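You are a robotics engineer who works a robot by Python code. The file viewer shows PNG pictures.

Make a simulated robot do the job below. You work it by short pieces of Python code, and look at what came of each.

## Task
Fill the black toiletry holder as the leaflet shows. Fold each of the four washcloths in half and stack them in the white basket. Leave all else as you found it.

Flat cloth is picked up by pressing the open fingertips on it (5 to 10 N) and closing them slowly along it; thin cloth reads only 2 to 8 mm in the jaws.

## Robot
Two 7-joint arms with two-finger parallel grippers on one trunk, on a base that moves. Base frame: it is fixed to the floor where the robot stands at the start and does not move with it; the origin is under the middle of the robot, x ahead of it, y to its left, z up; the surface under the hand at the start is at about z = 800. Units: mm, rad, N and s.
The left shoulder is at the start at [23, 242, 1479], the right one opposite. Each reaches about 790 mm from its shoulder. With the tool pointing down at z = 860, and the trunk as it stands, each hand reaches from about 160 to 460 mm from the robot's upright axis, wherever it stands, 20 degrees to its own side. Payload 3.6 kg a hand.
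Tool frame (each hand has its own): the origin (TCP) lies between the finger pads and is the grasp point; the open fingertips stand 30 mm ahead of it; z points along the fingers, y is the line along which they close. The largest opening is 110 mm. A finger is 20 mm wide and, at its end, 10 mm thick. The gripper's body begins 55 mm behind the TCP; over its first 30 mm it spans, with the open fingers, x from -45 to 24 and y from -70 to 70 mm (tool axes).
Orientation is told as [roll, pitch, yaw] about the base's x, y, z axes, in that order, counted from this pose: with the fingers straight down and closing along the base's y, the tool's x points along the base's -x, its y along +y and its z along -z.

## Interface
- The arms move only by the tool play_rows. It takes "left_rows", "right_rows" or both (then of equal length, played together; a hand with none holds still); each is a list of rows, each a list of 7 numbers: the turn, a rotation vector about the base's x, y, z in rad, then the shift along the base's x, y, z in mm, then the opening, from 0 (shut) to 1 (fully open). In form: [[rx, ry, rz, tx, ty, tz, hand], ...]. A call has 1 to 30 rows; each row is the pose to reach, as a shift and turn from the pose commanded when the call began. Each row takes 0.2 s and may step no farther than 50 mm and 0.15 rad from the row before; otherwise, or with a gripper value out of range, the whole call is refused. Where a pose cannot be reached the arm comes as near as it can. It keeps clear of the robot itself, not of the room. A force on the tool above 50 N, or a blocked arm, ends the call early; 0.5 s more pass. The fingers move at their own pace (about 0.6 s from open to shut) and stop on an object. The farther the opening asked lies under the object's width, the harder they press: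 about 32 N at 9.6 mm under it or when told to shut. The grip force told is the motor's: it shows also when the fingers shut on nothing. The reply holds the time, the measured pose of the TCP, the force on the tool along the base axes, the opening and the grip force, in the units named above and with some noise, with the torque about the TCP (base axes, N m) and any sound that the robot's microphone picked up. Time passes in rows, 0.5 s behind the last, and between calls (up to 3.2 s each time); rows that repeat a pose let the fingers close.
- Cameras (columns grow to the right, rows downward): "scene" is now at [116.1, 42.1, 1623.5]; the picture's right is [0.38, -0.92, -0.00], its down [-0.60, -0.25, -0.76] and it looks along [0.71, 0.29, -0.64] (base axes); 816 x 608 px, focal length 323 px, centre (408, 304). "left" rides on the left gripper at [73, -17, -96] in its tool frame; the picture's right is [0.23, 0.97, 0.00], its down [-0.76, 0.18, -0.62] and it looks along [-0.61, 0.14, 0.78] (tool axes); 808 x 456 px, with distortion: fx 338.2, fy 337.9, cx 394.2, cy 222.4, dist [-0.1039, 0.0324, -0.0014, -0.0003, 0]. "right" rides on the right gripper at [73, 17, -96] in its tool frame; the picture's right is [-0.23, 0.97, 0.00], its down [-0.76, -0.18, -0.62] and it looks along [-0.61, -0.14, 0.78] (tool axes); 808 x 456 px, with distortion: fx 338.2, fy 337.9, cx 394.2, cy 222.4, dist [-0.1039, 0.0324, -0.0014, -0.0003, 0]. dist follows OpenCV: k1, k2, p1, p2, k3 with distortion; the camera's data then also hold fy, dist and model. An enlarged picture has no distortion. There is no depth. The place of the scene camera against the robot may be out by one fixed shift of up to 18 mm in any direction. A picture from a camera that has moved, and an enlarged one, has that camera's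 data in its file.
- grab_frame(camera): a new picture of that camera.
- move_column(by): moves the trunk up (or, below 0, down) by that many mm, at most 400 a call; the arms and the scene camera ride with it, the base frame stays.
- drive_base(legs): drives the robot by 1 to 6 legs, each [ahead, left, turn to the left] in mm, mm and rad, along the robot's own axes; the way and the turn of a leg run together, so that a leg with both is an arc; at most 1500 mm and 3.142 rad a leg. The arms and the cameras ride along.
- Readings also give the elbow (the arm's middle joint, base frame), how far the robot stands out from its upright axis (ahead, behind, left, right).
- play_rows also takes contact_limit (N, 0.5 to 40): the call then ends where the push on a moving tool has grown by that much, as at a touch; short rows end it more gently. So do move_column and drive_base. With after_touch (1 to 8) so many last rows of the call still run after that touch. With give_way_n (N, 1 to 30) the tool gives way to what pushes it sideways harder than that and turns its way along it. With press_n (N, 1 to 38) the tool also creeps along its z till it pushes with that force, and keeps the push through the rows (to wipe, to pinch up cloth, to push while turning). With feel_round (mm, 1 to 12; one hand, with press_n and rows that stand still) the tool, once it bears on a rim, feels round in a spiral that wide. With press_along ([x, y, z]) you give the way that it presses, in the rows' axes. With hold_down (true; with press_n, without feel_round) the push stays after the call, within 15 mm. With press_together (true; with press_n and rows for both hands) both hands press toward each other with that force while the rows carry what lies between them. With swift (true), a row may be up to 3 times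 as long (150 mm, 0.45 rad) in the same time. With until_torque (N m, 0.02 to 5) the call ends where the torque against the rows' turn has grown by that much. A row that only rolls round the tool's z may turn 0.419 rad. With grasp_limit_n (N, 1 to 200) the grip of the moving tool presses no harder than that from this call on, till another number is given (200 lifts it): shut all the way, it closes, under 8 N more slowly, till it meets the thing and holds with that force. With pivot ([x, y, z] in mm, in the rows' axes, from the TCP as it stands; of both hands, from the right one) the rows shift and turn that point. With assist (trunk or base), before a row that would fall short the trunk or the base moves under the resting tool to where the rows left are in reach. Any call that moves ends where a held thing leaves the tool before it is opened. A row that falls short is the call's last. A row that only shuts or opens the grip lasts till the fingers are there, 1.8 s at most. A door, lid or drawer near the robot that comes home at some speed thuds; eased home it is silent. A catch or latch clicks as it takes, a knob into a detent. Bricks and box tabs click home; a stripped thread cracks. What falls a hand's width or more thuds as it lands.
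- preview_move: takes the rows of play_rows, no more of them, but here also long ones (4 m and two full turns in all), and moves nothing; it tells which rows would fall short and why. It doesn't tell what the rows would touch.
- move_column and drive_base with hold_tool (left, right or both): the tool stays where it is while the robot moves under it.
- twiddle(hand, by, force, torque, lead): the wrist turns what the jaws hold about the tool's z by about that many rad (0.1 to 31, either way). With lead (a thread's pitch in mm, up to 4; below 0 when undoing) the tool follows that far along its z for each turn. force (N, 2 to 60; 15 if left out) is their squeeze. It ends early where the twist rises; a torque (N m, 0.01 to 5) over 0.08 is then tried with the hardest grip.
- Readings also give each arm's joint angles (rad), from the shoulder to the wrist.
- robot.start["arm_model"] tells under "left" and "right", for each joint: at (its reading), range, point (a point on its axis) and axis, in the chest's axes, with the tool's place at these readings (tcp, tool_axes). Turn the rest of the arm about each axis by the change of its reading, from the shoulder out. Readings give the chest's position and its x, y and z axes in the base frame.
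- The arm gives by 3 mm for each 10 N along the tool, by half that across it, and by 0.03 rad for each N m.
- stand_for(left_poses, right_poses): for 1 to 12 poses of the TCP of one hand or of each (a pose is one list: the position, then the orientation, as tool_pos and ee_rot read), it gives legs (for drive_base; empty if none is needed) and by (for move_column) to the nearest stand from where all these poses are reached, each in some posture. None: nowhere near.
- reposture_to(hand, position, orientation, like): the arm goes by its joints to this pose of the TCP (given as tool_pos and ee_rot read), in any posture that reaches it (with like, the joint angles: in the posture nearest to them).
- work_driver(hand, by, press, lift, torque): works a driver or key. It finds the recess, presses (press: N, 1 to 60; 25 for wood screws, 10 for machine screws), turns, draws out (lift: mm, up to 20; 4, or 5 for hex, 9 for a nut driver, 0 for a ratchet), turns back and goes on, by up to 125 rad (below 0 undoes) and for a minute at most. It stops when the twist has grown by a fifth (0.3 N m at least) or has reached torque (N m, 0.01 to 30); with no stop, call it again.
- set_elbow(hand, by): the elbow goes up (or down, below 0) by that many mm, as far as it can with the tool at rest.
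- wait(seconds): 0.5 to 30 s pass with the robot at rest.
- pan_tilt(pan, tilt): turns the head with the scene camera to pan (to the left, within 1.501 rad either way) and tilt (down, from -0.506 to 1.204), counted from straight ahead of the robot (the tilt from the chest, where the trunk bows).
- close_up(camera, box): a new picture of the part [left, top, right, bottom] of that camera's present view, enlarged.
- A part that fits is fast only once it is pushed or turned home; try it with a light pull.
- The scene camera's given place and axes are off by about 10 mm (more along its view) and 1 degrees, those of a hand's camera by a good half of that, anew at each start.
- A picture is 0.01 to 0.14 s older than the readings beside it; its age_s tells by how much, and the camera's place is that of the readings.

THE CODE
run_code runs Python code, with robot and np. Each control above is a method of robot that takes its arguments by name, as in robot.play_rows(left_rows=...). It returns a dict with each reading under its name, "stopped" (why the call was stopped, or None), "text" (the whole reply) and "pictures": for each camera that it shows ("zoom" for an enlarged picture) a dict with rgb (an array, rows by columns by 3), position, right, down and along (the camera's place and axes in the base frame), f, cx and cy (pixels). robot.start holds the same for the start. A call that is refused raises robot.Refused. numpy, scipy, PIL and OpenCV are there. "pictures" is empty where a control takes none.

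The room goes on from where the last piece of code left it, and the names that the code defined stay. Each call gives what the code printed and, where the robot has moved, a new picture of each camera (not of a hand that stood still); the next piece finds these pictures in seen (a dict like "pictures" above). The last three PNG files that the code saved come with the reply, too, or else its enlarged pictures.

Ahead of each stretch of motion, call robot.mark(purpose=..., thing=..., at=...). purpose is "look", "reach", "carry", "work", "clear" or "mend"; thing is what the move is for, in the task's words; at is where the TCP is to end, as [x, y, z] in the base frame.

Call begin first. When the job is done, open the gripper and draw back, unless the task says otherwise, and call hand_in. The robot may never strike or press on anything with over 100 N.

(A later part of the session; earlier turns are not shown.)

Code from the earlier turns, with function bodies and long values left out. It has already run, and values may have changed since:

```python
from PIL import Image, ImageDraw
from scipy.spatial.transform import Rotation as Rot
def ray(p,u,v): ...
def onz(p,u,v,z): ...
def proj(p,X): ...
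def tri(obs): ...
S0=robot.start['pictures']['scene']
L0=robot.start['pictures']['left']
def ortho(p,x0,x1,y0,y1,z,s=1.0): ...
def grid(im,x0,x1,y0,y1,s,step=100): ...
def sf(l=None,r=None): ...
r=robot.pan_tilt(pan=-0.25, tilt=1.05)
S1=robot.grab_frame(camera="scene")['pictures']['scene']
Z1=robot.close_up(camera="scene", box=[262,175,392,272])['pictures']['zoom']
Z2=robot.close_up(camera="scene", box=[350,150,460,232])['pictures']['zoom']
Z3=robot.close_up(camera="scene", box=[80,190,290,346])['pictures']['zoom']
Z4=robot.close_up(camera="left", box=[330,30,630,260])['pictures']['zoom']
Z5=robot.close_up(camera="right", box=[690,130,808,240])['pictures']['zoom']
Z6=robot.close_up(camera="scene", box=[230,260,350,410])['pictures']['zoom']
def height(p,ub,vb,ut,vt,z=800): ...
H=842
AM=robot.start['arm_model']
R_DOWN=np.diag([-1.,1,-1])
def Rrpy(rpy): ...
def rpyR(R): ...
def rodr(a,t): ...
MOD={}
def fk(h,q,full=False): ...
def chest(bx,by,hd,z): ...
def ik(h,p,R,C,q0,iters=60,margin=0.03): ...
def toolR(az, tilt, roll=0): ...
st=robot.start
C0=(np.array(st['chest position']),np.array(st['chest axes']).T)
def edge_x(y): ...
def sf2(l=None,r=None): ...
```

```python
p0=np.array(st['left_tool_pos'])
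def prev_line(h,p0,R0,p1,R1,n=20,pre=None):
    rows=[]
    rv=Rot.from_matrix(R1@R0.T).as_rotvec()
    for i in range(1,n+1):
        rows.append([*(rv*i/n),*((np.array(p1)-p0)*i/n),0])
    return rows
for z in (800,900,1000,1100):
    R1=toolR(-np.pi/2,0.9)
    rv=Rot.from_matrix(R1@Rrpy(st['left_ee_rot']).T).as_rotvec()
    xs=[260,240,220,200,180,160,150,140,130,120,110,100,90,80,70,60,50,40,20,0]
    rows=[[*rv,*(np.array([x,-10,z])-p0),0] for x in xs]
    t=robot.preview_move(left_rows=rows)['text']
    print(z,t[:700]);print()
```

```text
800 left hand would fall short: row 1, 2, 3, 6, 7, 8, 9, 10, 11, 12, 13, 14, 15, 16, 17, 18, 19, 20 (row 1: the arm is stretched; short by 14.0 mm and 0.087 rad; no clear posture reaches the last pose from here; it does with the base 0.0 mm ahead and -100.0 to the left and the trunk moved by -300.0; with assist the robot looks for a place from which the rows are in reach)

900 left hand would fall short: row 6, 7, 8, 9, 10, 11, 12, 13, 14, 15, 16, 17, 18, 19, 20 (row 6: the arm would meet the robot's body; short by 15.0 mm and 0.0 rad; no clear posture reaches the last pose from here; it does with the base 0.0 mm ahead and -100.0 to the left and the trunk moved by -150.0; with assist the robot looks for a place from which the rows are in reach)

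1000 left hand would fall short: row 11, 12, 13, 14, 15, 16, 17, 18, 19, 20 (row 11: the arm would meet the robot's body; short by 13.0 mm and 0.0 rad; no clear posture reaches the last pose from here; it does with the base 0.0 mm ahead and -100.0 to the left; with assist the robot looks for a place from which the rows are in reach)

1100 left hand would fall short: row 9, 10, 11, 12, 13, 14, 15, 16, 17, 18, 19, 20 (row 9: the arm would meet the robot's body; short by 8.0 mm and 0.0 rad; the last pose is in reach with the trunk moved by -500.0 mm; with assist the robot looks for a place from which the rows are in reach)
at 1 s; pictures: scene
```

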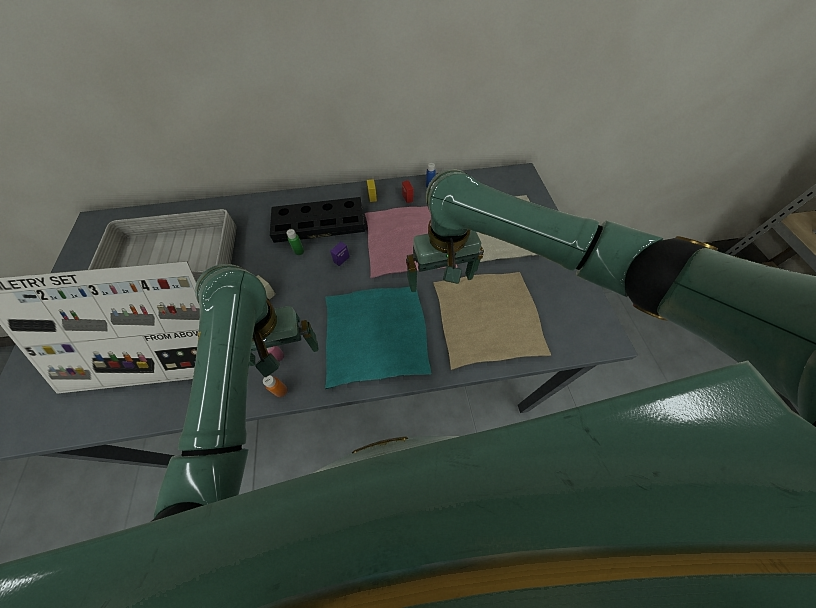

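```python
import re
def probe(h,z,y,az,tilt,xs,roll=0):
    p0=np.array(st[h+'_tool_pos'])
    R1=toolR(az,tilt,roll)
    rv=Rot.from_matrix(R1@Rrpy(st[h+'_ee_rot']).T).as_rotvec()
    rows=[[*rv,*(np.array([x,y,z])-p0),0] for x in xs]
    t=robot.preview_move(**{h+'_rows':rows})['text']
    m=re.search(r'\(row (\d+): ([^;]*); short by ([\d.]+) mm',t)
    if m: return xs[int(m.group(1))-1]+float(m.group(3)),m.group(2),t[:80]
    return t[:100]
xs=list(range(260,-20,-10))
for z in (900,950,1000,1050,1100,1150,1200,1250):
    print(z,probe('left',z,0,-2.2,1.2,xs),'|',probe('left',z,0,0,0,xs,roll=-1.57))
```

```text
900 (274.0, 'the arm is stretched', 'left hand would fall short: row 1, 2, 3, 4, 10, 11, 12, 13, 14, 15, 16, 17, 18, ') | (176.0, "the arm would meet the robot's body", 'left hand would fall short: row 10, 11, 12, 13, 14, 15, 16, 17, 18, 19, 20, 21, ')
950 (130.0, "the arm would meet the robot's body", 'left hand would fall short: row 15, 16, 17, 18, 19, 20, 21, 22, 23, 24, 25, 26, ') | (129.0, "the arm would meet the robot's body", 'left hand would fall short: row 15, 16, 17, 18, 19, 20, 21, 22, 23, 24, 25, 26, ')
1000 (123.0, "the arm would meet the robot's body", 'left hand would fall short: row 16, 17, 18, 19, 20, 21, 22, 23, 24, 25, 26, 27, ') | (166.0, "the arm would meet the robot's body", 'left hand would fall short: row 11, 12, 13, 14, 15, 16, 17, 18, 19, 20, 21, 22, ')
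1050 (123.0, "the arm would meet the robot's body", 'left hand would fall short: row 16, 17, 18, 19, 20, 21, 22, 23, 24, 25, 26, 27, ') | (210.0, "the arm would meet the robot's body", 'left hand would fall short: row 7, 8, 9, 10, 11, 12, 13, 14, 15, 16, 17, 18, 19,')
1100 (123.0, "the arm would meet the robot's body", 'left hand would fall short: row 16, 17, 18, 19, 20, 21, 22, 23, 24, 25, 26, 27, ') | (214.0, "the arm would meet the robot's body", 'left hand would fall short: row 6, 7, 8, 9, 10, 11, 12, 13, 14, 15, 16, 17, 18, ')
1150 (115.0, "the arm would meet the robot's body", 'left hand would fall short: row 16, 17, 18, 19, 20, 21, 22, 23, 24, 25, 26, 27, ') | (219.0, "the arm would meet the robot's body", 'left hand would fall short: row 6, 7, 8, 9, 10, 11, 12, 13, 14, 15, 16, 17, 18, ')
1200 (184.0, "the arm would meet the robot's body", 'left hand would fall short: row 9, 10, 11, 12, 13, 14, 15, 16, 17, 18, 19, 20, 2') | (228.0, "the arm would meet the robot's body", 'left hand would fall short: row 5, 6, 7, 8, 9, 10, 11, 12, 13, 14, 15, 16, 17, 1')
1250 (219.0, "the arm would meet the robot's body", 'left hand would fall short: row 6, 7, 8, 9, 10, 11, 12, 13, 14, 15, 16, 17, 18, ') | (240.0, "the arm would meet the robot's body", 'left hand would fall short: row 4, 5, 6, 7, 8, 9, 10, 11, 12, 13, 14, 15, 16, 17')
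at 1 s; pictures: scene
```

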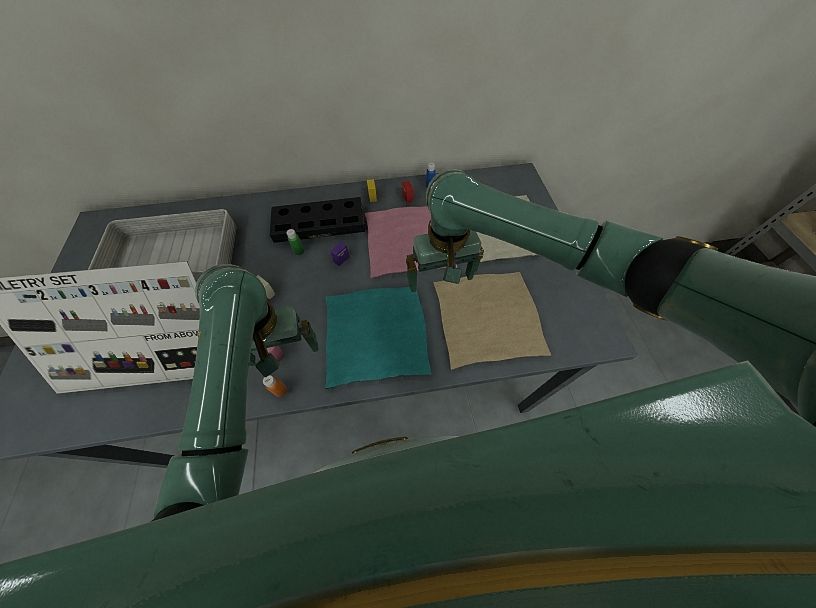

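```python
print('edge by left cam',onz(L0,470,0,800),onz(L0,808,152,800),' scene',onz(S1,400,394,800),onz(S1,250,418,800),onz(S1,635,357,800))
H=835
holes=[onz(Z1,*uv,H) for uv in [(137,231),(275,215),(411,200),(546,184)]]
hd_t=np.arctan2(*(holes[0]-holes[3])[[1,0]])-np.pi/2
print(holes,np.degrees(hd_t))
slot1=np.mean([onz(Z1,*uv,H) for uv in [(83,317),(182,305),(81,354),(183,342)]],0); slot4=np.mean([onz(Z1,*uv,H) for uv in [(506,266),(602,256),(512,303),(607,292)]],0)
slots=[slot1+(slot4-slot1)*i/3 for i in range(4)];print(slots)
D=np.radians
keys={'blue':([979,-326,880],toolR(D(-20),D(30))),'h1':([*holes[0][:2],885],toolR(D(20),D(30))),'h1up':([*holes[0][:2],940],toolR(D(20),D(30))),
'green':([796,149,880],toolR(D(25),D(20))),'h2':([*holes[1][:2],885],toolR(D(15),D(20))),
'orange':([366,234,880],toolR(D(70),D(15))),'h3':([*holes[2][:2],885],toolR(D(10),D(15))),
'pink':([458,236,880],toolR(D(60),D(15))),'h4':([*holes[3][:2],885],toolR(D(5),D(15))),
'soap':([657,240,865],toolR(D(37),D(20))),'s1':([*slots[0][:2],870],toolR(D(85),D(20))),
'red':([940,-235,865],toolR(D(5),D(20))),'s2':([*slots[1][:2],870],toolR(D(85),D(20))),
'purple':([725,25,865],toolR(D(38),0)),'s3':([*slots[2][:2],870],toolR(D(-5),0)),
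'yellow':([976,-118,865],toolR(D(-5),D(20))),'s4':([*slots[3][:2],870],toolR(D(85),D(20)))}
np.set_printoptions(precision=2)
for (bx,by,hd) in [(182,50,45),(184,70,50)]:
    C=chest(bx,by,D(hd),1179);q=np.array(st['right_joint angles'])
    print('stand',bx,by,hd)
    for k,(p,R) in keys.items():
        q,e,er,P=ik('right',p,R,C,q,iters=200)
        print(k,round(e,1),round(er,3),q,'elbow',P[3].round(),'d',round(np.linalg.norm(P[5]-P[1])))
```

```text
edge by left cam [312.5 212.9 800. ] [352.8 628.6 800. ]  scene [292.7 -50.8 800. ] [324.9 303.2 800. ] [ 235.9 -659.8  800. ]
[array([942.4, 176.9, 835. ]), array([936.5, 107.1, 835. ]), array([930. ,  37.7, 835. ]), array([924.2, -32.1, 835. ])] -4.97316501319381
[array([874.6, 183.2, 835. ]), array([868.4, 113.2, 835. ]), array([862.3,  43.2, 835. ]), array([856.2, -26.7, 835. ])]
stand 182 50 45
blue 0.0 0.0 [ 0.39  1.46 -0.74  0.86  1.65 -0.91  0.87] elbow [ 615. -294. 1136.] d 570
h1 0.0 0.0 [ 1.    0.65 -0.79  0.95  1.09 -1.38  0.99] elbow [ 654.  -65. 1055.] d 560
h1up 0.1 0.0 [ 1.07  0.69 -0.77  1.04  1.16 -1.54  1.05] elbow [ 662.  -71. 1073.] d 550
green 0.0 0.0 [ 0.75  0.88 -0.77  1.66  1.37 -1.78  1.44] elbow [ 643. -151. 1035.] d 449
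h2 0.0 0.0 [ 0.95  0.76 -0.7   1.01  1.29 -1.61  1.04] elbow [ 658. -102. 1058.] d 554
orange 0.0 0.0 [ 0.83  0.26 -1.4   2.24  1.59 -2.41  2.18] elbow [568.  21. 973.] d 315
h3 0.1 0.0 [ 0.87  0.92 -0.67  1.11  1.45 -1.7   1.12] elbow [ 656. -153. 1064.] d 541
pink 0.0 0.0 [ 0.82  0.45 -1.23  2.19  1.55 -2.29  2.02] elbow [602. -28. 984.] d 326
h4 0.1 0.0 [ 0.72  1.1  -0.63  1.24  1.53 -1.64  1.17] elbow [ 645. -212. 1077.] d 523
soap 0.0 0.0 [ 0.78  0.64 -0.96  1.84  1.32 -1.96  1.69] elbow [ 626.  -85. 1001.] d 410
s1 0.0 0.0 [ 0.98  0.69 -0.74  0.93  1.65 -1.59 -0.21] elbow [ 655.  -77. 1055.] d 563
red 0.0 0.0 [ 0.26  1.5  -0.64  1.1   1.84 -1.01  0.57] elbow [ 611. -301. 1146.] d 542
s2 0.1 0.0 [ 0.79  0.86 -0.6   1.16  1.71 -1.64 -0.19] elbow [ 648. -146. 1044.] d 533
purple 0.0 0.0 [ 0.58  1.23 -0.78  1.89  1.81 -1.81  1.24] elbow [ 632. -247. 1086.] d 399
s3 0.0 0.0 [ 0.88  0.95 -0.79  1.2   1.78 -1.94  1.59] elbow [ 656. -160. 1067.] d 529
yellow 0.0 0.0 [ 0.71  1.13 -0.64  0.96  1.43 -1.4   1.  ] elbow [ 644. -217. 1080.] d 559
s4 0.0 0.0 [ 0.44  1.28 -0.54  1.39  1.97 -1.4  -0.4 ] elbow [ 624. -266. 1094.] d 499
stand 184 70 50
blue 0.0 0.0 [ 0.34  1.62 -1.11  0.86  2.07 -0.65  0.67] elbow [ 633. -257. 1174.] d 570
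h1 0.1 0.0 [ 0.89  0.9  -0.81  1.18  1.18 -1.37  1.1 ] elbow [ 673.  -82. 1061.] d 531
h1up 0.1 0.0 [ 0.96  0.94 -0.79  1.25  1.27 -1.53  1.15] elbow [ 680.  -87. 1080.] d 521
green 0.0 0.0 [ 0.69  1.13 -0.83  1.8   1.41 -1.63  1.5 ] elbow [ 664. -158. 1073.] d 419
h2 0.0 0.0 [ 0.84  1.02 -0.76  1.2   1.42 -1.54  1.12] elbow [ 674. -119. 1073.] d 528
orange 0.0 0.0 [ 0.92  0.36 -1.51  2.36  1.59 -2.34  2.34] elbow [601.  63. 996.] d 283
h3 0.0 0.0 [ 0.84  1.21 -0.9   1.26  1.62 -1.51  1.15] elbow [ 671. -167. 1104.] d 519
pink 0.0 0.0 [ 0.94  0.61 -1.39  2.33  1.53 -2.14  2.14] elbow [ 646.    1. 1022.] d 290
h4 0.0 0.0 [ 0.79  1.41 -1.    1.35  1.7  -1.35  1.14] elbow [ 657. -214. 1137.] d 505
soap 0.0 0.0 [ 0.88  0.89 -1.16  2.    1.35 -1.79  1.8 ] elbow [ 668.  -82. 1049.] d 374
s1 0.1 0.0 [ 0.96  0.98 -0.97  1.15  1.84 -1.42 -0.17] elbow [ 679.  -98. 1080.] d 536
red 0.0 0.0 [ 0.48  1.68 -1.19  1.13  2.16 -0.75  0.35] elbow [ 627. -265. 1191.] d 538
s2 0.0 0.0 [ 0.76  1.17 -0.84  1.32  1.89 -1.38 -0.22] elbow [ 669. -162. 1089.] d 510
purple 0.0 0.0 [ 0.64  1.5  -1.01  1.99  1.79 -1.49  1.15] elbow [ 646. -237. 1151.] d 375
s3 0.0 0.0 [ 0.83  1.22 -0.94  1.35  1.89 -1.73  1.55] elbow [ 670. -169. 1104.] d 506
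yellow 0.0 0.0 [ 0.62  1.39 -0.88  1.07  1.66 -1.17  0.99] elbow [ 654. -217. 1126.] d 547
s4 0.0 0.0 [ 0.48  1.58 -0.91  1.46  2.2  -1.05 -0.61] elbow [ 639. -249. 1168.] d 485
at 1 s; pictures: none, as the robot has not moved
```

```python
from scipy.spatial.transform import Slerp
cur=dict(r)
def upd(o,quiet=False):
    global cur
    for k,v in o.items():
        if k not in('pictures','text'): cur[k]=v
    if not quiet: show()
    return o
def show():
    print('t',cur['time_s'],'stopped:',cur.get('stopped'),'| base',cur['robot x, y, heading'],'chest',cur['chest position'])
    for h in('left','right'):
        print(' ',h,cur[h+'_tool_pos'],cur[h+'_ee_rot'],'F',cur[h+'_force'],'open',cur[h+'_opening'],'grip',cur[h+'_grasp_force'],'elb',cur[h+'_elbow'],'q',cur[h+'_joint angles'])
def pose(h): return np.array(cur[h+'_tool_pos'],float),Rrpy(cur[h+'_ee_rot'])
def Cnow(): return np.array(cur['chest position']),np.array(cur['chest axes']).T
OPEN={'left':1.0,'right':1.0}
def dense(p0,R0,o0,wps,blend=60):
    # wps: list of (p,R,opening); corners are rounded
    P=[p0]+[np.array(w[0],float) for w in wps];Rs=[R0];Os=[o0]
    for w in wps:
        Rs.append(Rs[-1] if w[1] is None else w[1]);Os.append(Os[-1] if w[2] is None else w[2])
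    n=len(P)-1;u=np.linspace(0,n,200*n+1)
    pos=np.stack([np.interp(u,np.arange(n+1),[p[i] for p in P]) for i in range(3)],1)
    for k in range(1,n):
        la=np.linalg.norm(P[k]-P[k-1]);lb=np.linalg.norm(P[k+1]-P[k])
        if min(la,lb)<1e-6: continue
        b=min(blend,la*0.5,lb*0.5);a0=k-b/la;a1=k+b/lb
        A=P[k]+(P[k-1]-P[k])*b/la;B=P[k]+(P[k+1]-P[k])*b/lb
        m=(u>=a0)&(u<=a1);t=np.interp(u[m],[a0,k,a1],[0,.5,1])[:,None]
        pos[m]=(1-t)**2*A+2*t*(1-t)*P[k]+t*t*B
    rot=Slerp(np.arange(n+1),Rot.from_matrix(np.array(Rs)))(u)
    op=np.interp(u,np.arange(n+1),Os)
    return u/n,pos,rot,op
def plan(left=None,right=None,v=42,w=0.13,blend=60,nmin=2,hold=0):
    d={}
    for h,wps in(('left',left),('right',right)):
        if wps: d[h]=dense(*pose(h),OPEN[h],wps,blend)
    U=np.linspace(0,1,801);cost=np.zeros(800)
    smp={}
    for h,(u,pos,rot,op) in d.items():
        idx=np.clip(np.round(U*(len(u)-1)).astype(int),0,len(u)-1)
        pp=np.stack([np.interp(U,u,pos[:,i]) for i in range(3)],1);rr=Slerp(u,rot)(U);oo=np.interp(U,u,op)
        smp[h]=(pp,rr,oo)
        cost=np.maximum(cost,np.maximum(np.linalg.norm(np.diff(pp,axis=0),axis=1)/v,(rr[1:]*rr[:-1].inv()).magnitude()/w))
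    s=np.r_[0,np.cumsum(cost+1e-9)];L=s[-1]
    n=max(nmin,int(np.ceil(L+2.0)) if L>1 else nmin)
    while True:
        ramp=np.minimum(np.minimum(np.arange(1,n+1),np.arange(n,0,-1))/3,1.0)
        if L/ramp.sum()<=1.0:break
        n+=1
    S=np.cumsum(ramp)/ramp.sum()*L;Us=np.clip(np.interp(S,s,U),0,1)
    out={}
    for h,(pp,rr,oo) in smp.items():
        P=np.stack([np.interp(Us,U,pp[:,i]) for i in range(3)],1);Rr=Slerp(U,rr)(Us);O=np.interp(Us,U,oo)
        out[h]=[(P[i],Rr[i].as_matrix(),float(O[i])) for i in range(n)]
        out[h]+=[out[h][-1]]*hold
    return out
def torows(seq,p0,R0): return [[*map(float,Rot.from_matrix(R@R0.T).as_rotvec()),*map(float,p-p0),float(np.clip(o,0,1))] for p,R,o in seq]
def preview(pl):
    n=len(next(iter(pl.values())));idx=np.unique(np.linspace(0,n-1,min(n,30)).round().astype(int))
    t=robot.preview_move(**{h+'_rows':torows([s[i] for i in idx],*pose(h)) for h,s in pl.items()})['text'];print('preview',n,'rows:',t[:600]);return t
def run(pl,quiet=False,**kw):
    n=len(next(iter(pl.values())));base={h:pose(h) for h in pl};k=int(np.ceil(n/30));b=np.linspace(0,n,k+1).round().astype(int)
    for i in range(k):
        o=robot.play_rows(**{h+'_rows':torows(s[b[i]:b[i+1]],*base[h]) for h,s in pl.items()},**kw)
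        upd(o,True)
        for h,s in pl.items(): base[h]=s[b[i+1]-1][:2];OPEN[h]=s[b[i+1]-1][2]
        if o['stopped']: break
    extra=[l for l in o['text'].split('\n') if not re.match(r'(time_s|left_|right_|trunk travel|robot x|stands out|chest |head pan)',l)]
    if extra: print('NOTE',extra)
    if not quiet: show()
    return o
def go(left=None,right=None,v=42,w=0.13,blend=60,nmin=2,hold=0,check=True,quiet=False,**kw):
    pl=plan(left,right,v,w,blend,nmin,hold)
    if check:
        t=preview(pl)
        if 'short' in t and 'no row' not in t.lower(): raise RuntimeError('would fall short')
    return run(pl,quiet,**kw)
def leg_to(x,y,hd):
    bx,by,bh=cur['robot x, y, heading'];d=Rot.from_euler('z',-bh).apply([x-bx,y-by,0])[:2];t=hd-bh
    if abs(t)>1e-3:
        V=np.array([[np.sin(t),-(1-np.cos(t))],[1-np.cos(t),np.sin(t)]])/t;d=np.linalg.solve(V,d)
    return [float(d[0]),float(d[1]),float(t)]
upd(robot.start,True)
robot.mark(purpose="reach", thing="blue bottle", at=[979,-326,880])
o=upd(robot.move_column(by=-300,hold_tool="both"))
print(o['text'])
```

```text
t 2.2 stopped: None | base [0.6, -0.0, -0.002] chest [4.1, -0.2, 1466.4]
  left [377.9, 164.0, 1015.9] [0.007, 0.003, -0.006] F [-0.1, 0.1, 0.1] open 110.0 grip 0.0 elb [95.8, 210.0, 1163.0] q [0.15, -0.086, -0.164, 1.667, 0.773, -2.302, 0.995]
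  right [441.7, -172.6, 1056.0] [-0.001, -0.002, 0.009] F [-0.2, -0.1, -0.3] open 110.0 grip 0.1 elb [227.9, -368.1, 1265.9] q [0.756, 0.497, -1.049, 1.513, 1.478, -1.906, 1.428]
time_s: 2.2
left_tool_pos: [377.9, 164.0, 1015.9]
left_ee_rot: [0.007, 0.003, -0.006]
left_force: [-0.1, 0.1, 0.1]
left_ft_torque: [-0.01, -0.02, 0.0]
left_opening: 110.0
left_grasp_force: 0.0
left_joint angles: [0.15, -0.086, -0.164, 1.667, 0.773, -2.302, 0.995]
left_elbow: [95.8, 210.0, 1163.0]
left hand out of reach, approached as far as the arm can: row 1
right_tool_pos: [441.7, -172.6, 1056.0]
right_ee_rot: [-0.001, -0.002, 0.009]
right_force: [-0.2, -0.1, -0.3]
right_ft_torque: [0.0, -0.02, -0.01]
right_opening: 110.0
right_grasp_force: 0.1
right_joint angles: [0.756, 0.497, -1.049, 1.513, 1.478, -1.906, 1.428]
right_elbow: [227.9, -368.1, 1265.9]
trunk travel left (down, up): [-581.0, 183.0]
robot x, y, heading: [0.6, -0.0, -0.002]
stands out: [490.0, 270.0, 300.0, 450.0]
chest position: [4.1, -0.2, 1466.4]
chest axes: [[0.9999, 0.0, -0.0101], [0.0, 1.0, 0.0002], [0.0101, -0.0002, 0.9999]]
head pan, tilt: [-0.25, 1.051]
at 2 s; pictures: scene
```

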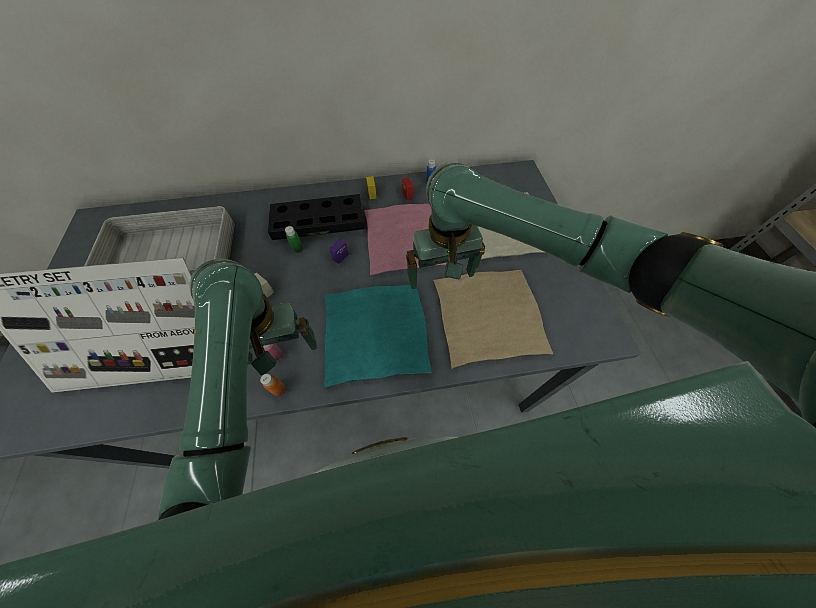

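```python
print('shelf right foot',onz(S1,727,255,0),'shelf left foot',onz(S0,85,422,0),onz(S0,222,327,0), 'other table foot',onz(S0,58,503,0))
STAND=(180,60,D(48))
Rb=Rot.from_euler('z',-STAND[2]).as_matrix()
Rg=toolR(D(-20),D(30));pg=np.array([979,-326,880.])
pw=pg-Rg[:,2]*170;print(pw)
pr=Rb@(pw-np.array([STAND[0],STAND[1],0]));Rr=Rb@Rg;print(pr)
pl_=plan(left=[([220,470,1050],toolR(0.4,0.2),None)],right=[([400,-520,1056],toolR(D(-40),D(18)),0.8),(pr,Rr,0.6)],blend=200)
preview(pl_)
q=np.array(cur['right_joint angles']);C=Cnow()
for p,R,o in pl_['right']: q,e,er,P=ik('right',p,R,C,q)
print(q,e,P[3])
for dz in range(0,300,48):
    q,e,er,P=ik('right',pr,Rr,(C[0]-[0,0,dz],C[1]),q);print(dz,q,round(e,1),P[3])
```

```text
shelf right foot [  828.18 -2252.02     0.  ] shelf left foot [ 300.87 2022.16    0.  ] [1144.75 1917.      0.  ] other table foot [   4.97 1704.18    0.  ]
[ 899.13 -296.93 1027.22]
[ 215.94 -773.25 1027.22]
preview 18 rows: every row is in reach
[-0.05  1.44 -0.87  1.08  1.25 -0.42  1.41] 0.04699613163802576 [  38.52 -548.51 1404.07]
0 [-0.05  1.44 -0.87  1.08  1.25 -0.42  1.41] 0.0 [  38.52 -548.51 1404.07]
48 [-0.11  1.62 -0.89  1.24  1.29 -0.4   1.5 ] 0.0 [  40.86 -554.53 1409.31]
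96 [-0.14  1.79 -0.93  1.36  1.39 -0.35  1.5 ] 0.0 [  47.63 -551.49 1411.68]
144 [-0.14  1.94 -0.97  1.45  1.58 -0.31  1.38] 0.1 [  53.41 -541.53 1408.8 ]
192 [-0.06  2.06 -1.03  1.51  1.81 -0.34  1.18] 0.0 [  47.33 -529.44 1396.45]
240 [ 0.06  2.14 -1.06  1.54  1.98 -0.45  1.05] 0.1 [  29.86 -518.03 1374.24]
288 [ 0.16  2.21 -1.05  1.55  2.11 -0.58  0.96] 0.1 [  12.39 -506.49 1345.78]
at 2 s; pictures: scene
```

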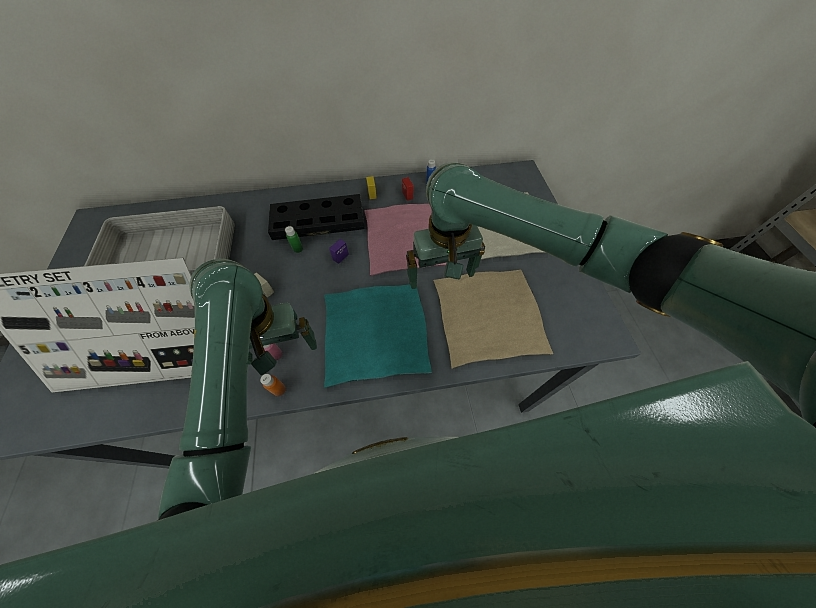

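```python
robot.mark(purpose="reach", thing="blue bottle", at=[979,-326,880])
run(pl_)
S2=robot.grab_frame(camera="scene")['pictures']['scene']
o=upd(robot.move_column(by=-288,hold_tool="right"))
print([l for l in o['text'].split('\n') if 'reach' in l or 'stop' in l or 'trunk' in l or 'chest' in l or 'stands' in l])
Image.fromarray(S2['rgb']).save('s2.png')
```

```text
NOTE ["left joints allow a turn about the tool's z of: [4.363, -1.571]", "right joints allow a turn about the tool's z of: [1.571, -4.363]"]
t 6.3 stopped: None | base [0.6, -0.0, -0.002] chest [3.4, -0.2, 1467.1]
  left [219.4, 470.0, 1050.2] [0.002, -0.201, 0.396] F [0.2, 0.0, 0.5] open 110.0 grip 0.1 elb [-76.1, 339.0, 1186.1] q [-0.41, 0.265, 0.609, 2.086, 1.117, -2.004, 0.686]
  right [214.8, -773.0, 1027.8] [0.0, -0.525, -1.188] F [0.5, -0.6, 0.1] open 66.0 grip 0.1 elb [37.9, -549.2, 1405.9] q [-0.049, 1.449, -0.881, 1.086, 1.244, -0.414, 1.422]
t 11.2 stopped: None | base [0.6, -0.0, -0.002] chest [56.0, -0.1, 1178.7]
  left [220.0, 469.5, 762.5] [0.002, -0.2, 0.402] F [0.0, 0.2, 0.3] open 110.0 grip 0.1 elb [-100.0, 424.8, 991.0] q [-0.703, 0.578, 0.529, 2.18, 1.147, -1.559, 0.84]
  right [215.4, -773.1, 1028.4] [0.0, -0.527, -1.183] F [0.3, -0.7, 0.1] open 66.0 grip 0.0 elb [31.2, -495.1, 1354.1] q [0.454, 2.286, -1.237, 1.625, 2.131, -0.508, 0.831]
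['trunk travel left (down, up): [-293.0, 471.0]', 'stands out: [270.0, 270.0, 540.0, 810.0]', 'chest position: [56.0, -0.1, 1178.7]', 'chest axes: [[0.9879, 0.0, -0.155], [0.0, 1.0, 0.0001], [0.155, -0.0001, 0.9879]]']
at 11 s; pictures: scene, right, left, s2.png
```

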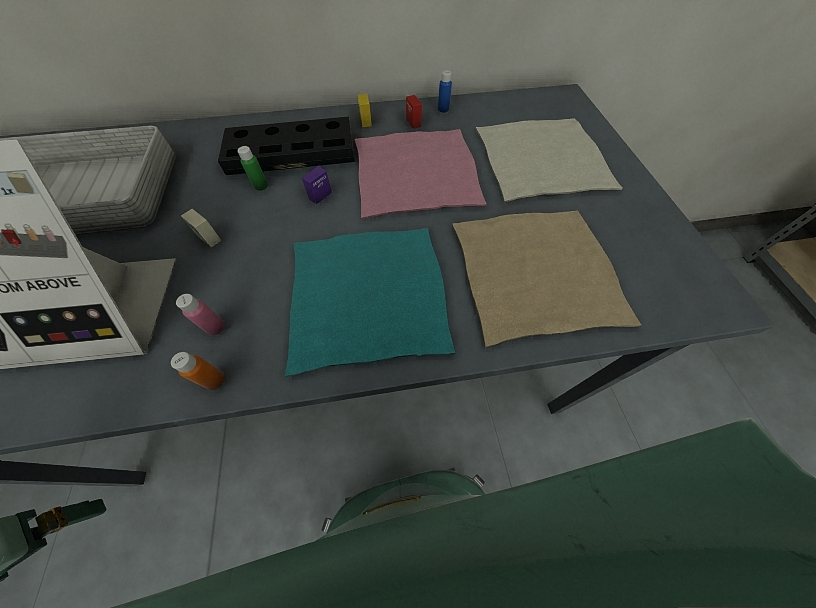

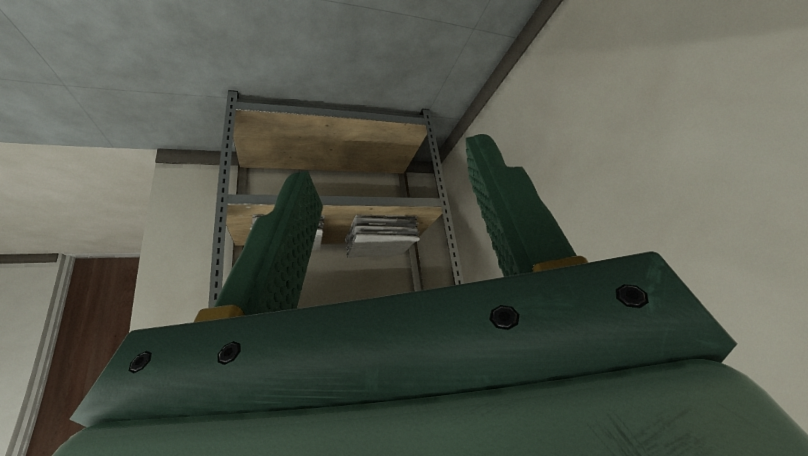

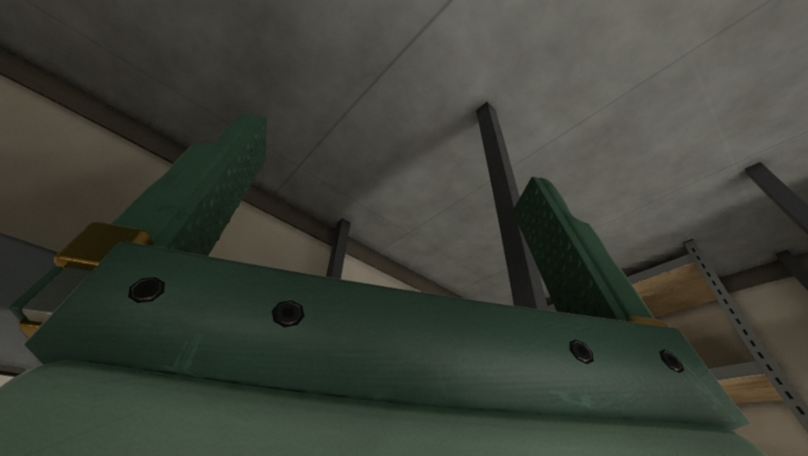

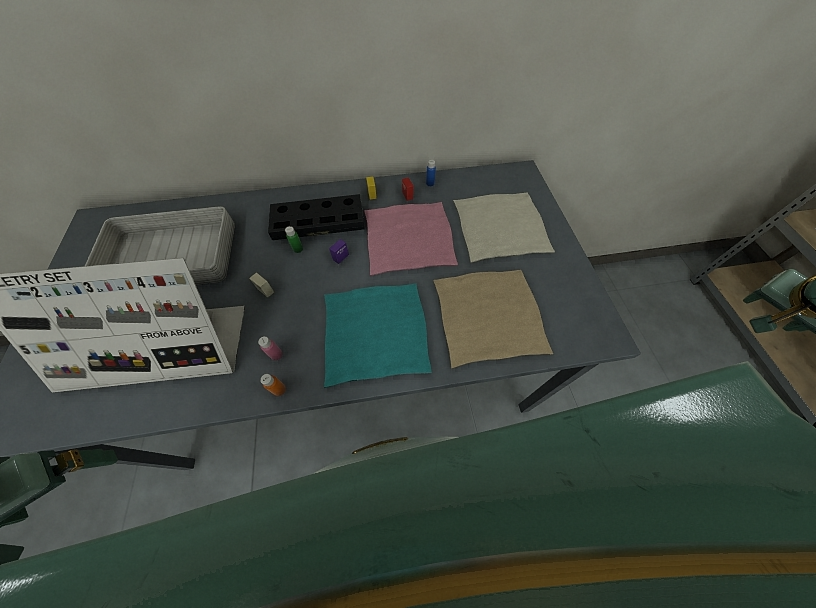

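```python
S3=robot.grab_frame(camera="scene")['pictures']['scene']
Zh=robot.close_up(camera="scene", box=[210,95,385,225])['pictures']['zoom']
Zb=robot.close_up(camera="scene", box=[0,105,240,284])['pictures']['zoom']
Zf=robot.close_up(camera="scene", box=[345,55,475,152])['pictures']['zoom']
def probe2(h,z,az,tilt,ds):
    p0,R0=pose(h)
    R1=toolR(az+np.pi,tilt)
    best=None
    rv=Rot.from_matrix(R1@R0.T).as_rotvec()
    R2=toolR(az+np.pi,tilt,np.pi);rv2=Rot.from_matrix(R2@R0.T).as_rotvec()
    if np.linalg.norm(rv2)<np.linalg.norm(rv): rv=rv2
    rows=[[*rv,*(np.array([d*np.cos(az),d*np.sin(az),z])-p0),0] for d in ds]
    t=robot.preview_move(**{h+'_rows':rows})['text']
    m=re.search(r'\(row (\d+): ([^;]*); short by ([\d.]+) mm',t)
    if m: return ds[int(m.group(1))-1]+float(m.group(3)),m.group(2)
    return t[:100]
ds=list(range(260,20,-10))
for z in (740,780,820):
    print(z,[probe2('left',z,D(a),0.9,ds) for a in (20,53,80)])
```

```text
740 [(107.0, "the arm would meet the robot's body"), (109.0, "the arm would meet the robot's body"), (109.0, "the arm would meet the robot's body")]
780 [(137.0, "the arm would meet the robot's body"), (135.0, "the arm would meet the robot's body"), (126.0, "the arm would meet the robot's body")]
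820 [(160.0, "the arm would meet the robot's body"), (159.0, "the arm would meet the robot's body"), (150.0, "the arm would meet the robot's body")]
at 11 s; pictures: scene, 077_zoom.png, 078_zoom.png, 079_zoom.png
```

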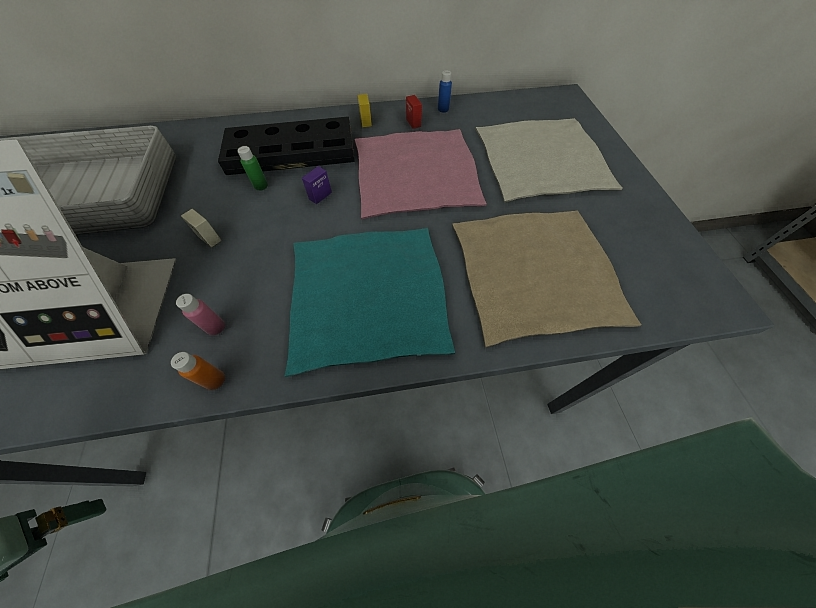

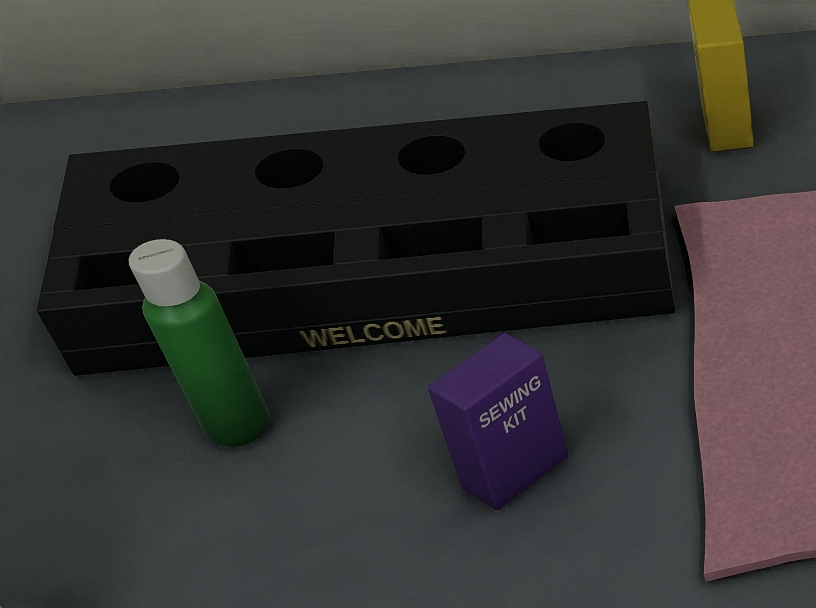

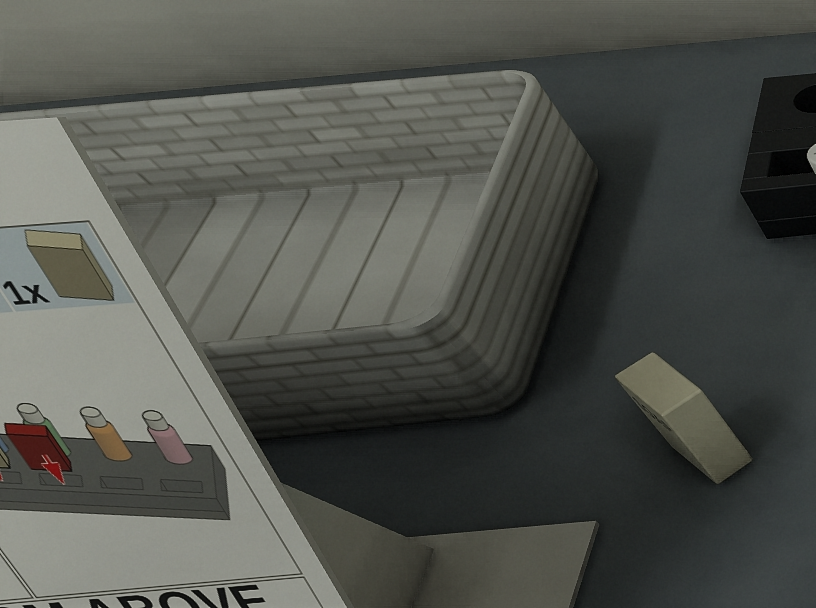

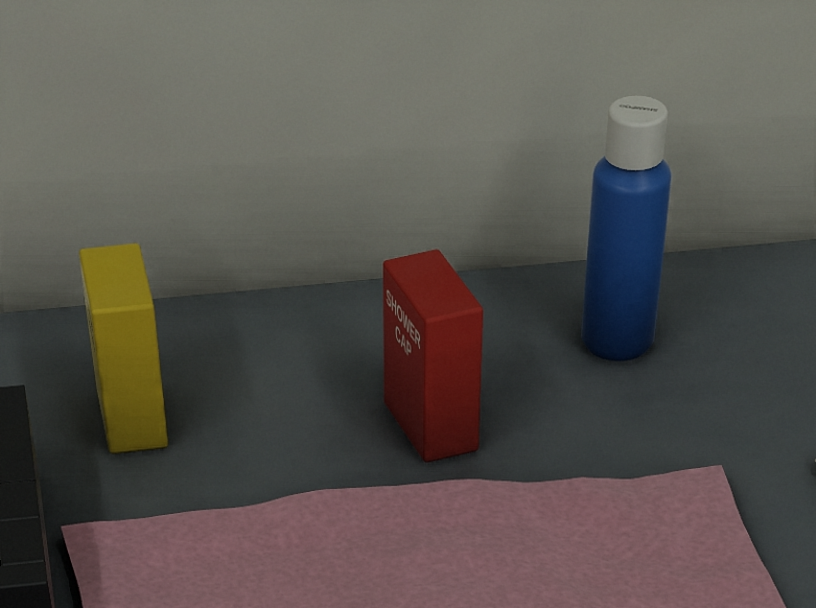

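```python
robot.mark(purpose="reach", thing="blue bottle", at=[979,-326,880])
leg=leg_to(168,45,D(48));print(leg)
o=upd(robot.drive_base(legs=[leg]))
print([l for l in o['text'].split('\n') if not re.match(r'(time_s|left_|right_)',l)])
o=upd(robot.pan_tilt(pan=-0.8,tilt=0.75),True)
```

```text
[176.39508266304392, -27.611101549968616, 0.8397580409572782]
t 14.0 stopped: None | base [167.0, 45.5, 0.847] chest [203.6, 88.0, 1178.7]
  left [-39.5, 522.3, 761.8] [0.002, -0.201, 1.25] F [0.0, 0.5, 0.4] open 110.0 grip 0.0 elb [-217.0, 253.3, 991.1] q [-0.702, 0.578, 0.527, 2.178, 1.145, -1.559, 0.841]
  right [888.7, -304.5, 1028.3] [0.0, -0.528, -0.337] F [0.8, -0.3, 0.4] open 66.0 grip 0.0 elb [559.0, -259.1, 1354.2] q [0.45, 2.285, -1.237, 1.625, 2.131, -0.506, 0.833]
['trunk travel left (down, up): [-292.0, 471.0]', 'robot x, y, heading: [167.0, 45.5, 0.847]', 'stands out: [270.0, 300.0, 540.0, 810.0]', 'chest position: [203.6, 88.0, 1178.7]', 'chest axes: [[0.6545, 0.7401, -0.1545], [-0.7491, 0.6625, -0.0001], [0.1023, 0.1158, 0.988]]', 'head pan, tilt: [-0.25, 1.051]']
at 15 s; pictures: scene, right, left
```

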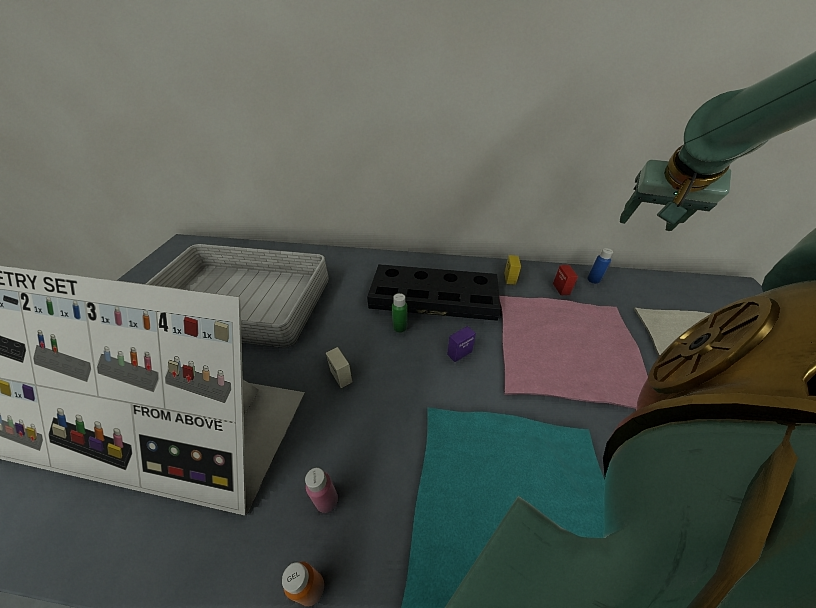

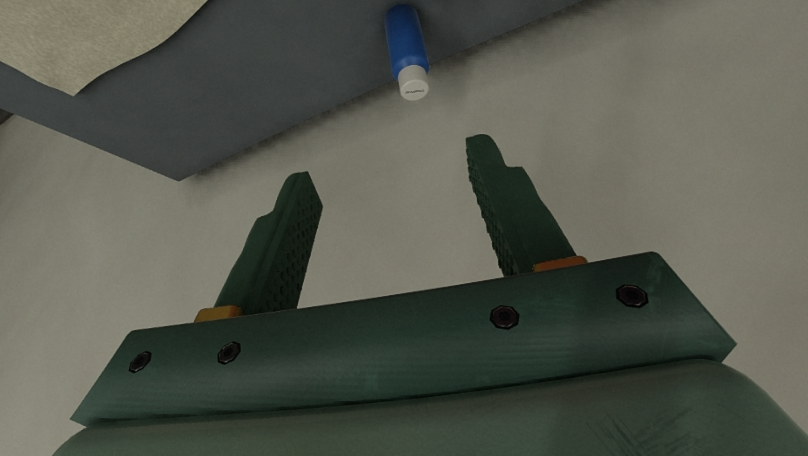

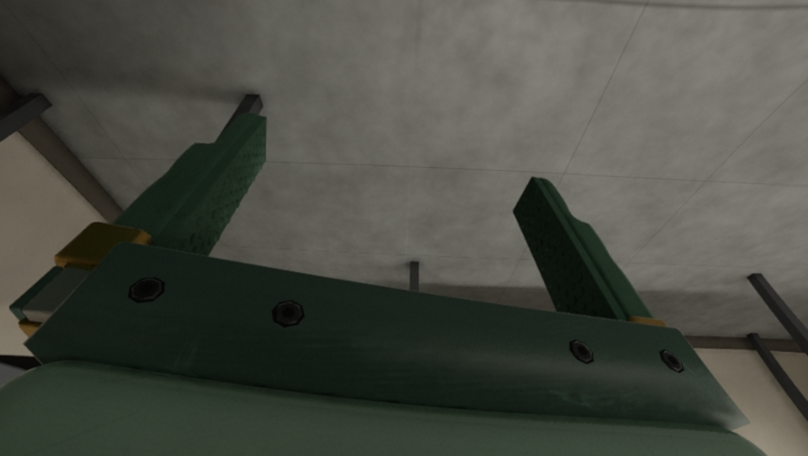

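```python
def snap(cam,box=None):
    o=robot.grab_frame(camera=cam) if box is None else robot.close_up(camera=cam,box=box)
    p=o['pictures'][cam if box is None else 'zoom']
    p=dict(p)
    if cam!='scene': p['tool']=pose(cam);p['open']=cur[cam+'_opening']
    p['cam']=cam
    return p
def T2W(p,X): t,R=p['tool'];return np.atleast_2d(X)@R.T+t
def draw(p,pts=(),lines=(),name='d.png',gain=1.0,scale=1):
    im=np.clip(255*(p['rgb']/255.)**(1/gain),0,255).astype(np.uint8)
    I=Image.fromarray(im)
    if scale!=1: I=I.resize((I.width*scale,I.height*scale),Image.BICUBIC)
    d=ImageDraw.Draw(I)
    for X in pts:
        for u,v in (proj(p,X)+0.5)*scale-0.5: d.ellipse([u-2,v-2,u+2,v+2],outline=(255,0,255))
    for L in lines:
        uv=(proj(p,L)+0.5)*scale-0.5;d.line([tuple(x) for x in uv],fill=(255,255,0),width=1)
    I.save(name)
RA=snap('right');S4=snap('scene')
ZA=snap('right',[260,90,560,260])
w=cur['right_opening']/2
fl=[T2W(ZA,[[10,s*w,-10],[10,s*w,30],[-10,s*w,30],[-10,s*w,-10]]) for s in(1,-1)]+[T2W(ZA,[[10,s*w,30],[10,s*(w+10),30]]) for s in (1,-1)]
draw(ZA,lines=fl,gain=1.6,name='a.png')
ZA2=snap('right',[300,0,510,118]);draw(ZA2,name='b.png',gain=1.3)
print('blue top, hand+scene',tri([(RA,414,90),(Zf,638,108),(S4,607,250)]))
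print('blue top scene only',tri([(Z2,605,108),(Zf,638,108)]), height(Zf,619,341,638,108))
print(onz(RA,414,90,889))
```

```text
blue top, hand+scene (array([ 977.78, -320.57,  892.93]), [2.4, 2.5, 4.1])
blue top scene only (array([ 979.6 , -324.81,  890.32]), [1.0, 1.0]) (array([ 984.72, -326.83,  800.  ]), np.float64(87.91348320040856), np.float64(1.1055868336282841))
[ 978.47 -320.89  889.  ]
at 15 s; pictures: a.png, b.png
```

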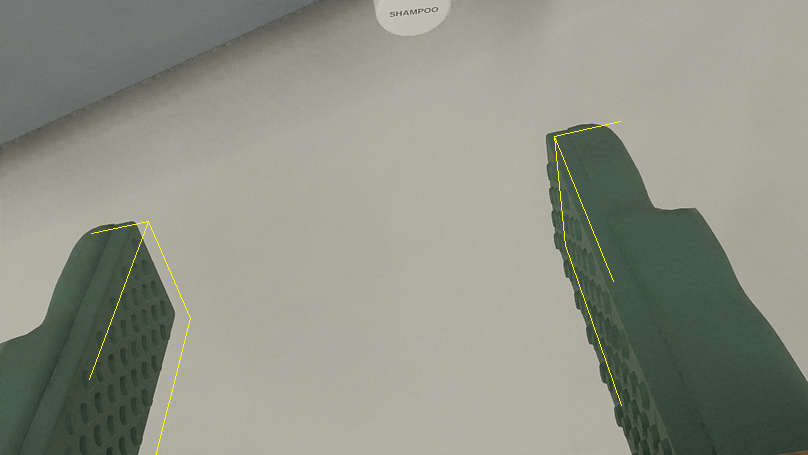

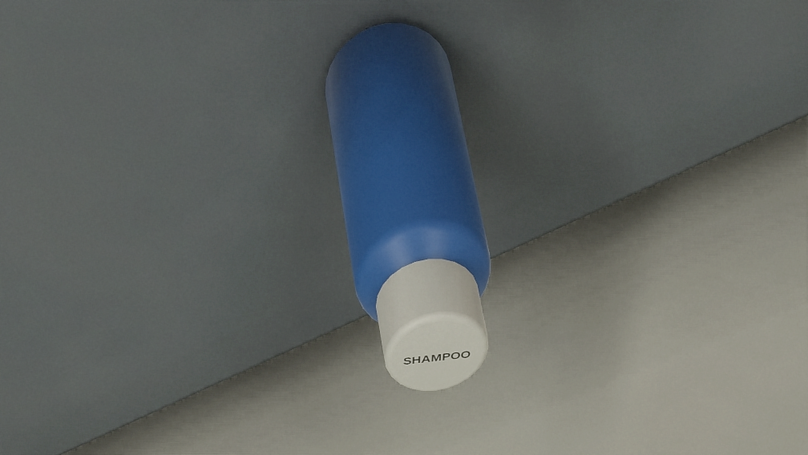

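```python
def bottle_grasp(xy,az,tilt,zb=800,h=58,ahead=12):
    R=toolR(az,tilt);return np.array([xy[0],xy[1],zb+h])-R[:,2]*ahead,R
pg,Rg=bottle_grasp((979.3,-318.7),D(-19),D(25))
robot.mark(purpose="reach", thing="blue bottle", at=pg.tolist())
go(right=[(pg-Rg[:,2]*70,Rg,0.55),(pg,Rg,0.5)],v=32)
RB=snap('right')
```

```text
preview 8 rows: every row is in reach
NOTE ["right joints allow a turn about the tool's z of: [2.443, -3.491]"]
t 17.4 stopped: None | base [166.9, 45.6, 0.847] chest [204.0, 88.3, 1178.6]
  left [-39.2, 522.5, 761.8] [0.003, -0.201, 1.25] F [0.1, 0.2, 0.1] open 110.0 grip 0.1 elb [-217.0, 253.3, 991.1] q [-0.702, 0.578, 0.527, 2.178, 1.145, -1.559, 0.841]
  right [974.4, -317.0, 868.8] [0.0, -0.434, -0.334] F [0.6, -0.4, 0.0] open 55.9 grip 0.1 elb [643.0, -252.9, 1172.0] q [0.456, 1.625, -1.075, 0.873, 2.166, -0.738, 0.604]
at 17 s; pictures: scene, right
```

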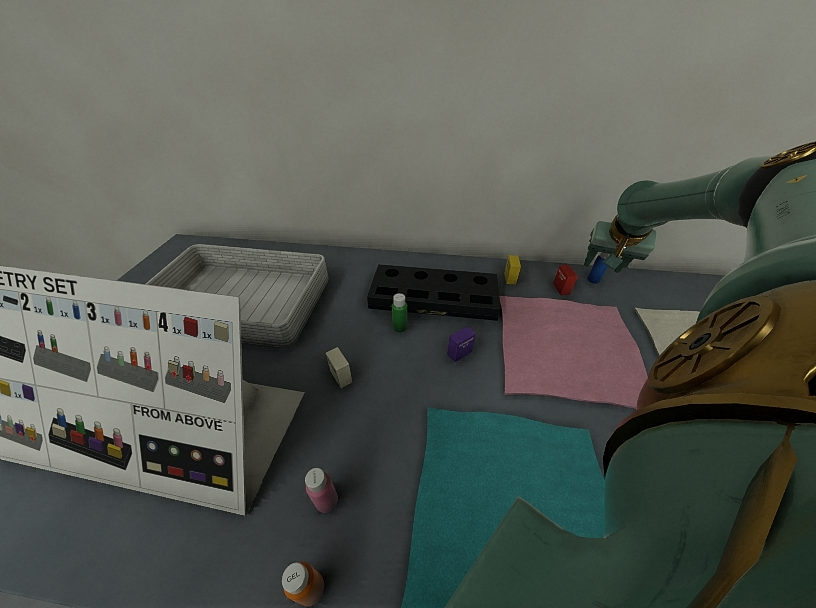

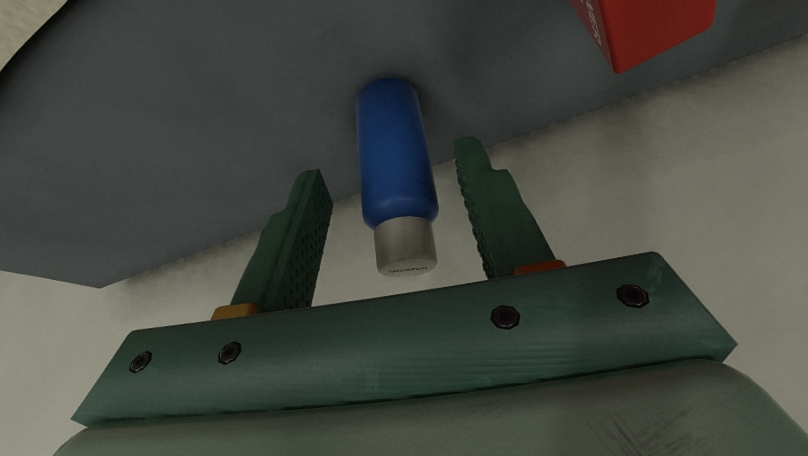

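```python
CORR={'right':np.array([1.8,0,0,0,0,0.]),'left':np.zeros(6)}
def fix(p,c=None):
    if c is None: c=CORR[p['cam']]
    q=dict(p);A=np.stack([p['right'],p['down'],p['along']],1)
    # correction is given in the axes of the plain (not enlarged) picture; enlarged ones share them
    q['position']=np.array(p['position'])+A@c[:3];B=A@Rot.from_rotvec(c[3:]/1000).as_matrix()
    q['right'],q['down'],q['along']=B[:,0],B[:,1],B[:,2];return q
print(RB['along'],snap('right',[300,60,500,290])['along'])
def circ(c,r,n=40):
    a=np.linspace(0,2*np.pi,n);return np.array(c)+np.stack([r*np.cos(a),r*np.sin(a),0*a],1)
def bottle_lines(xy,zb=800): return [circ([*xy,zb+2],14.5),circ([*xy,zb+66],14.5),circ([*xy,zb+88],11)]
ZB=snap('right',[260,60,540,290])
draw(fix(ZB),lines=bottle_lines((979.3,-318.7)),gain=1.5,name='a.png')
```

```text
[ 0.78 -0.42 -0.45] [ 0.78 -0.42 -0.45]
at 17 s; pictures: a.png
```

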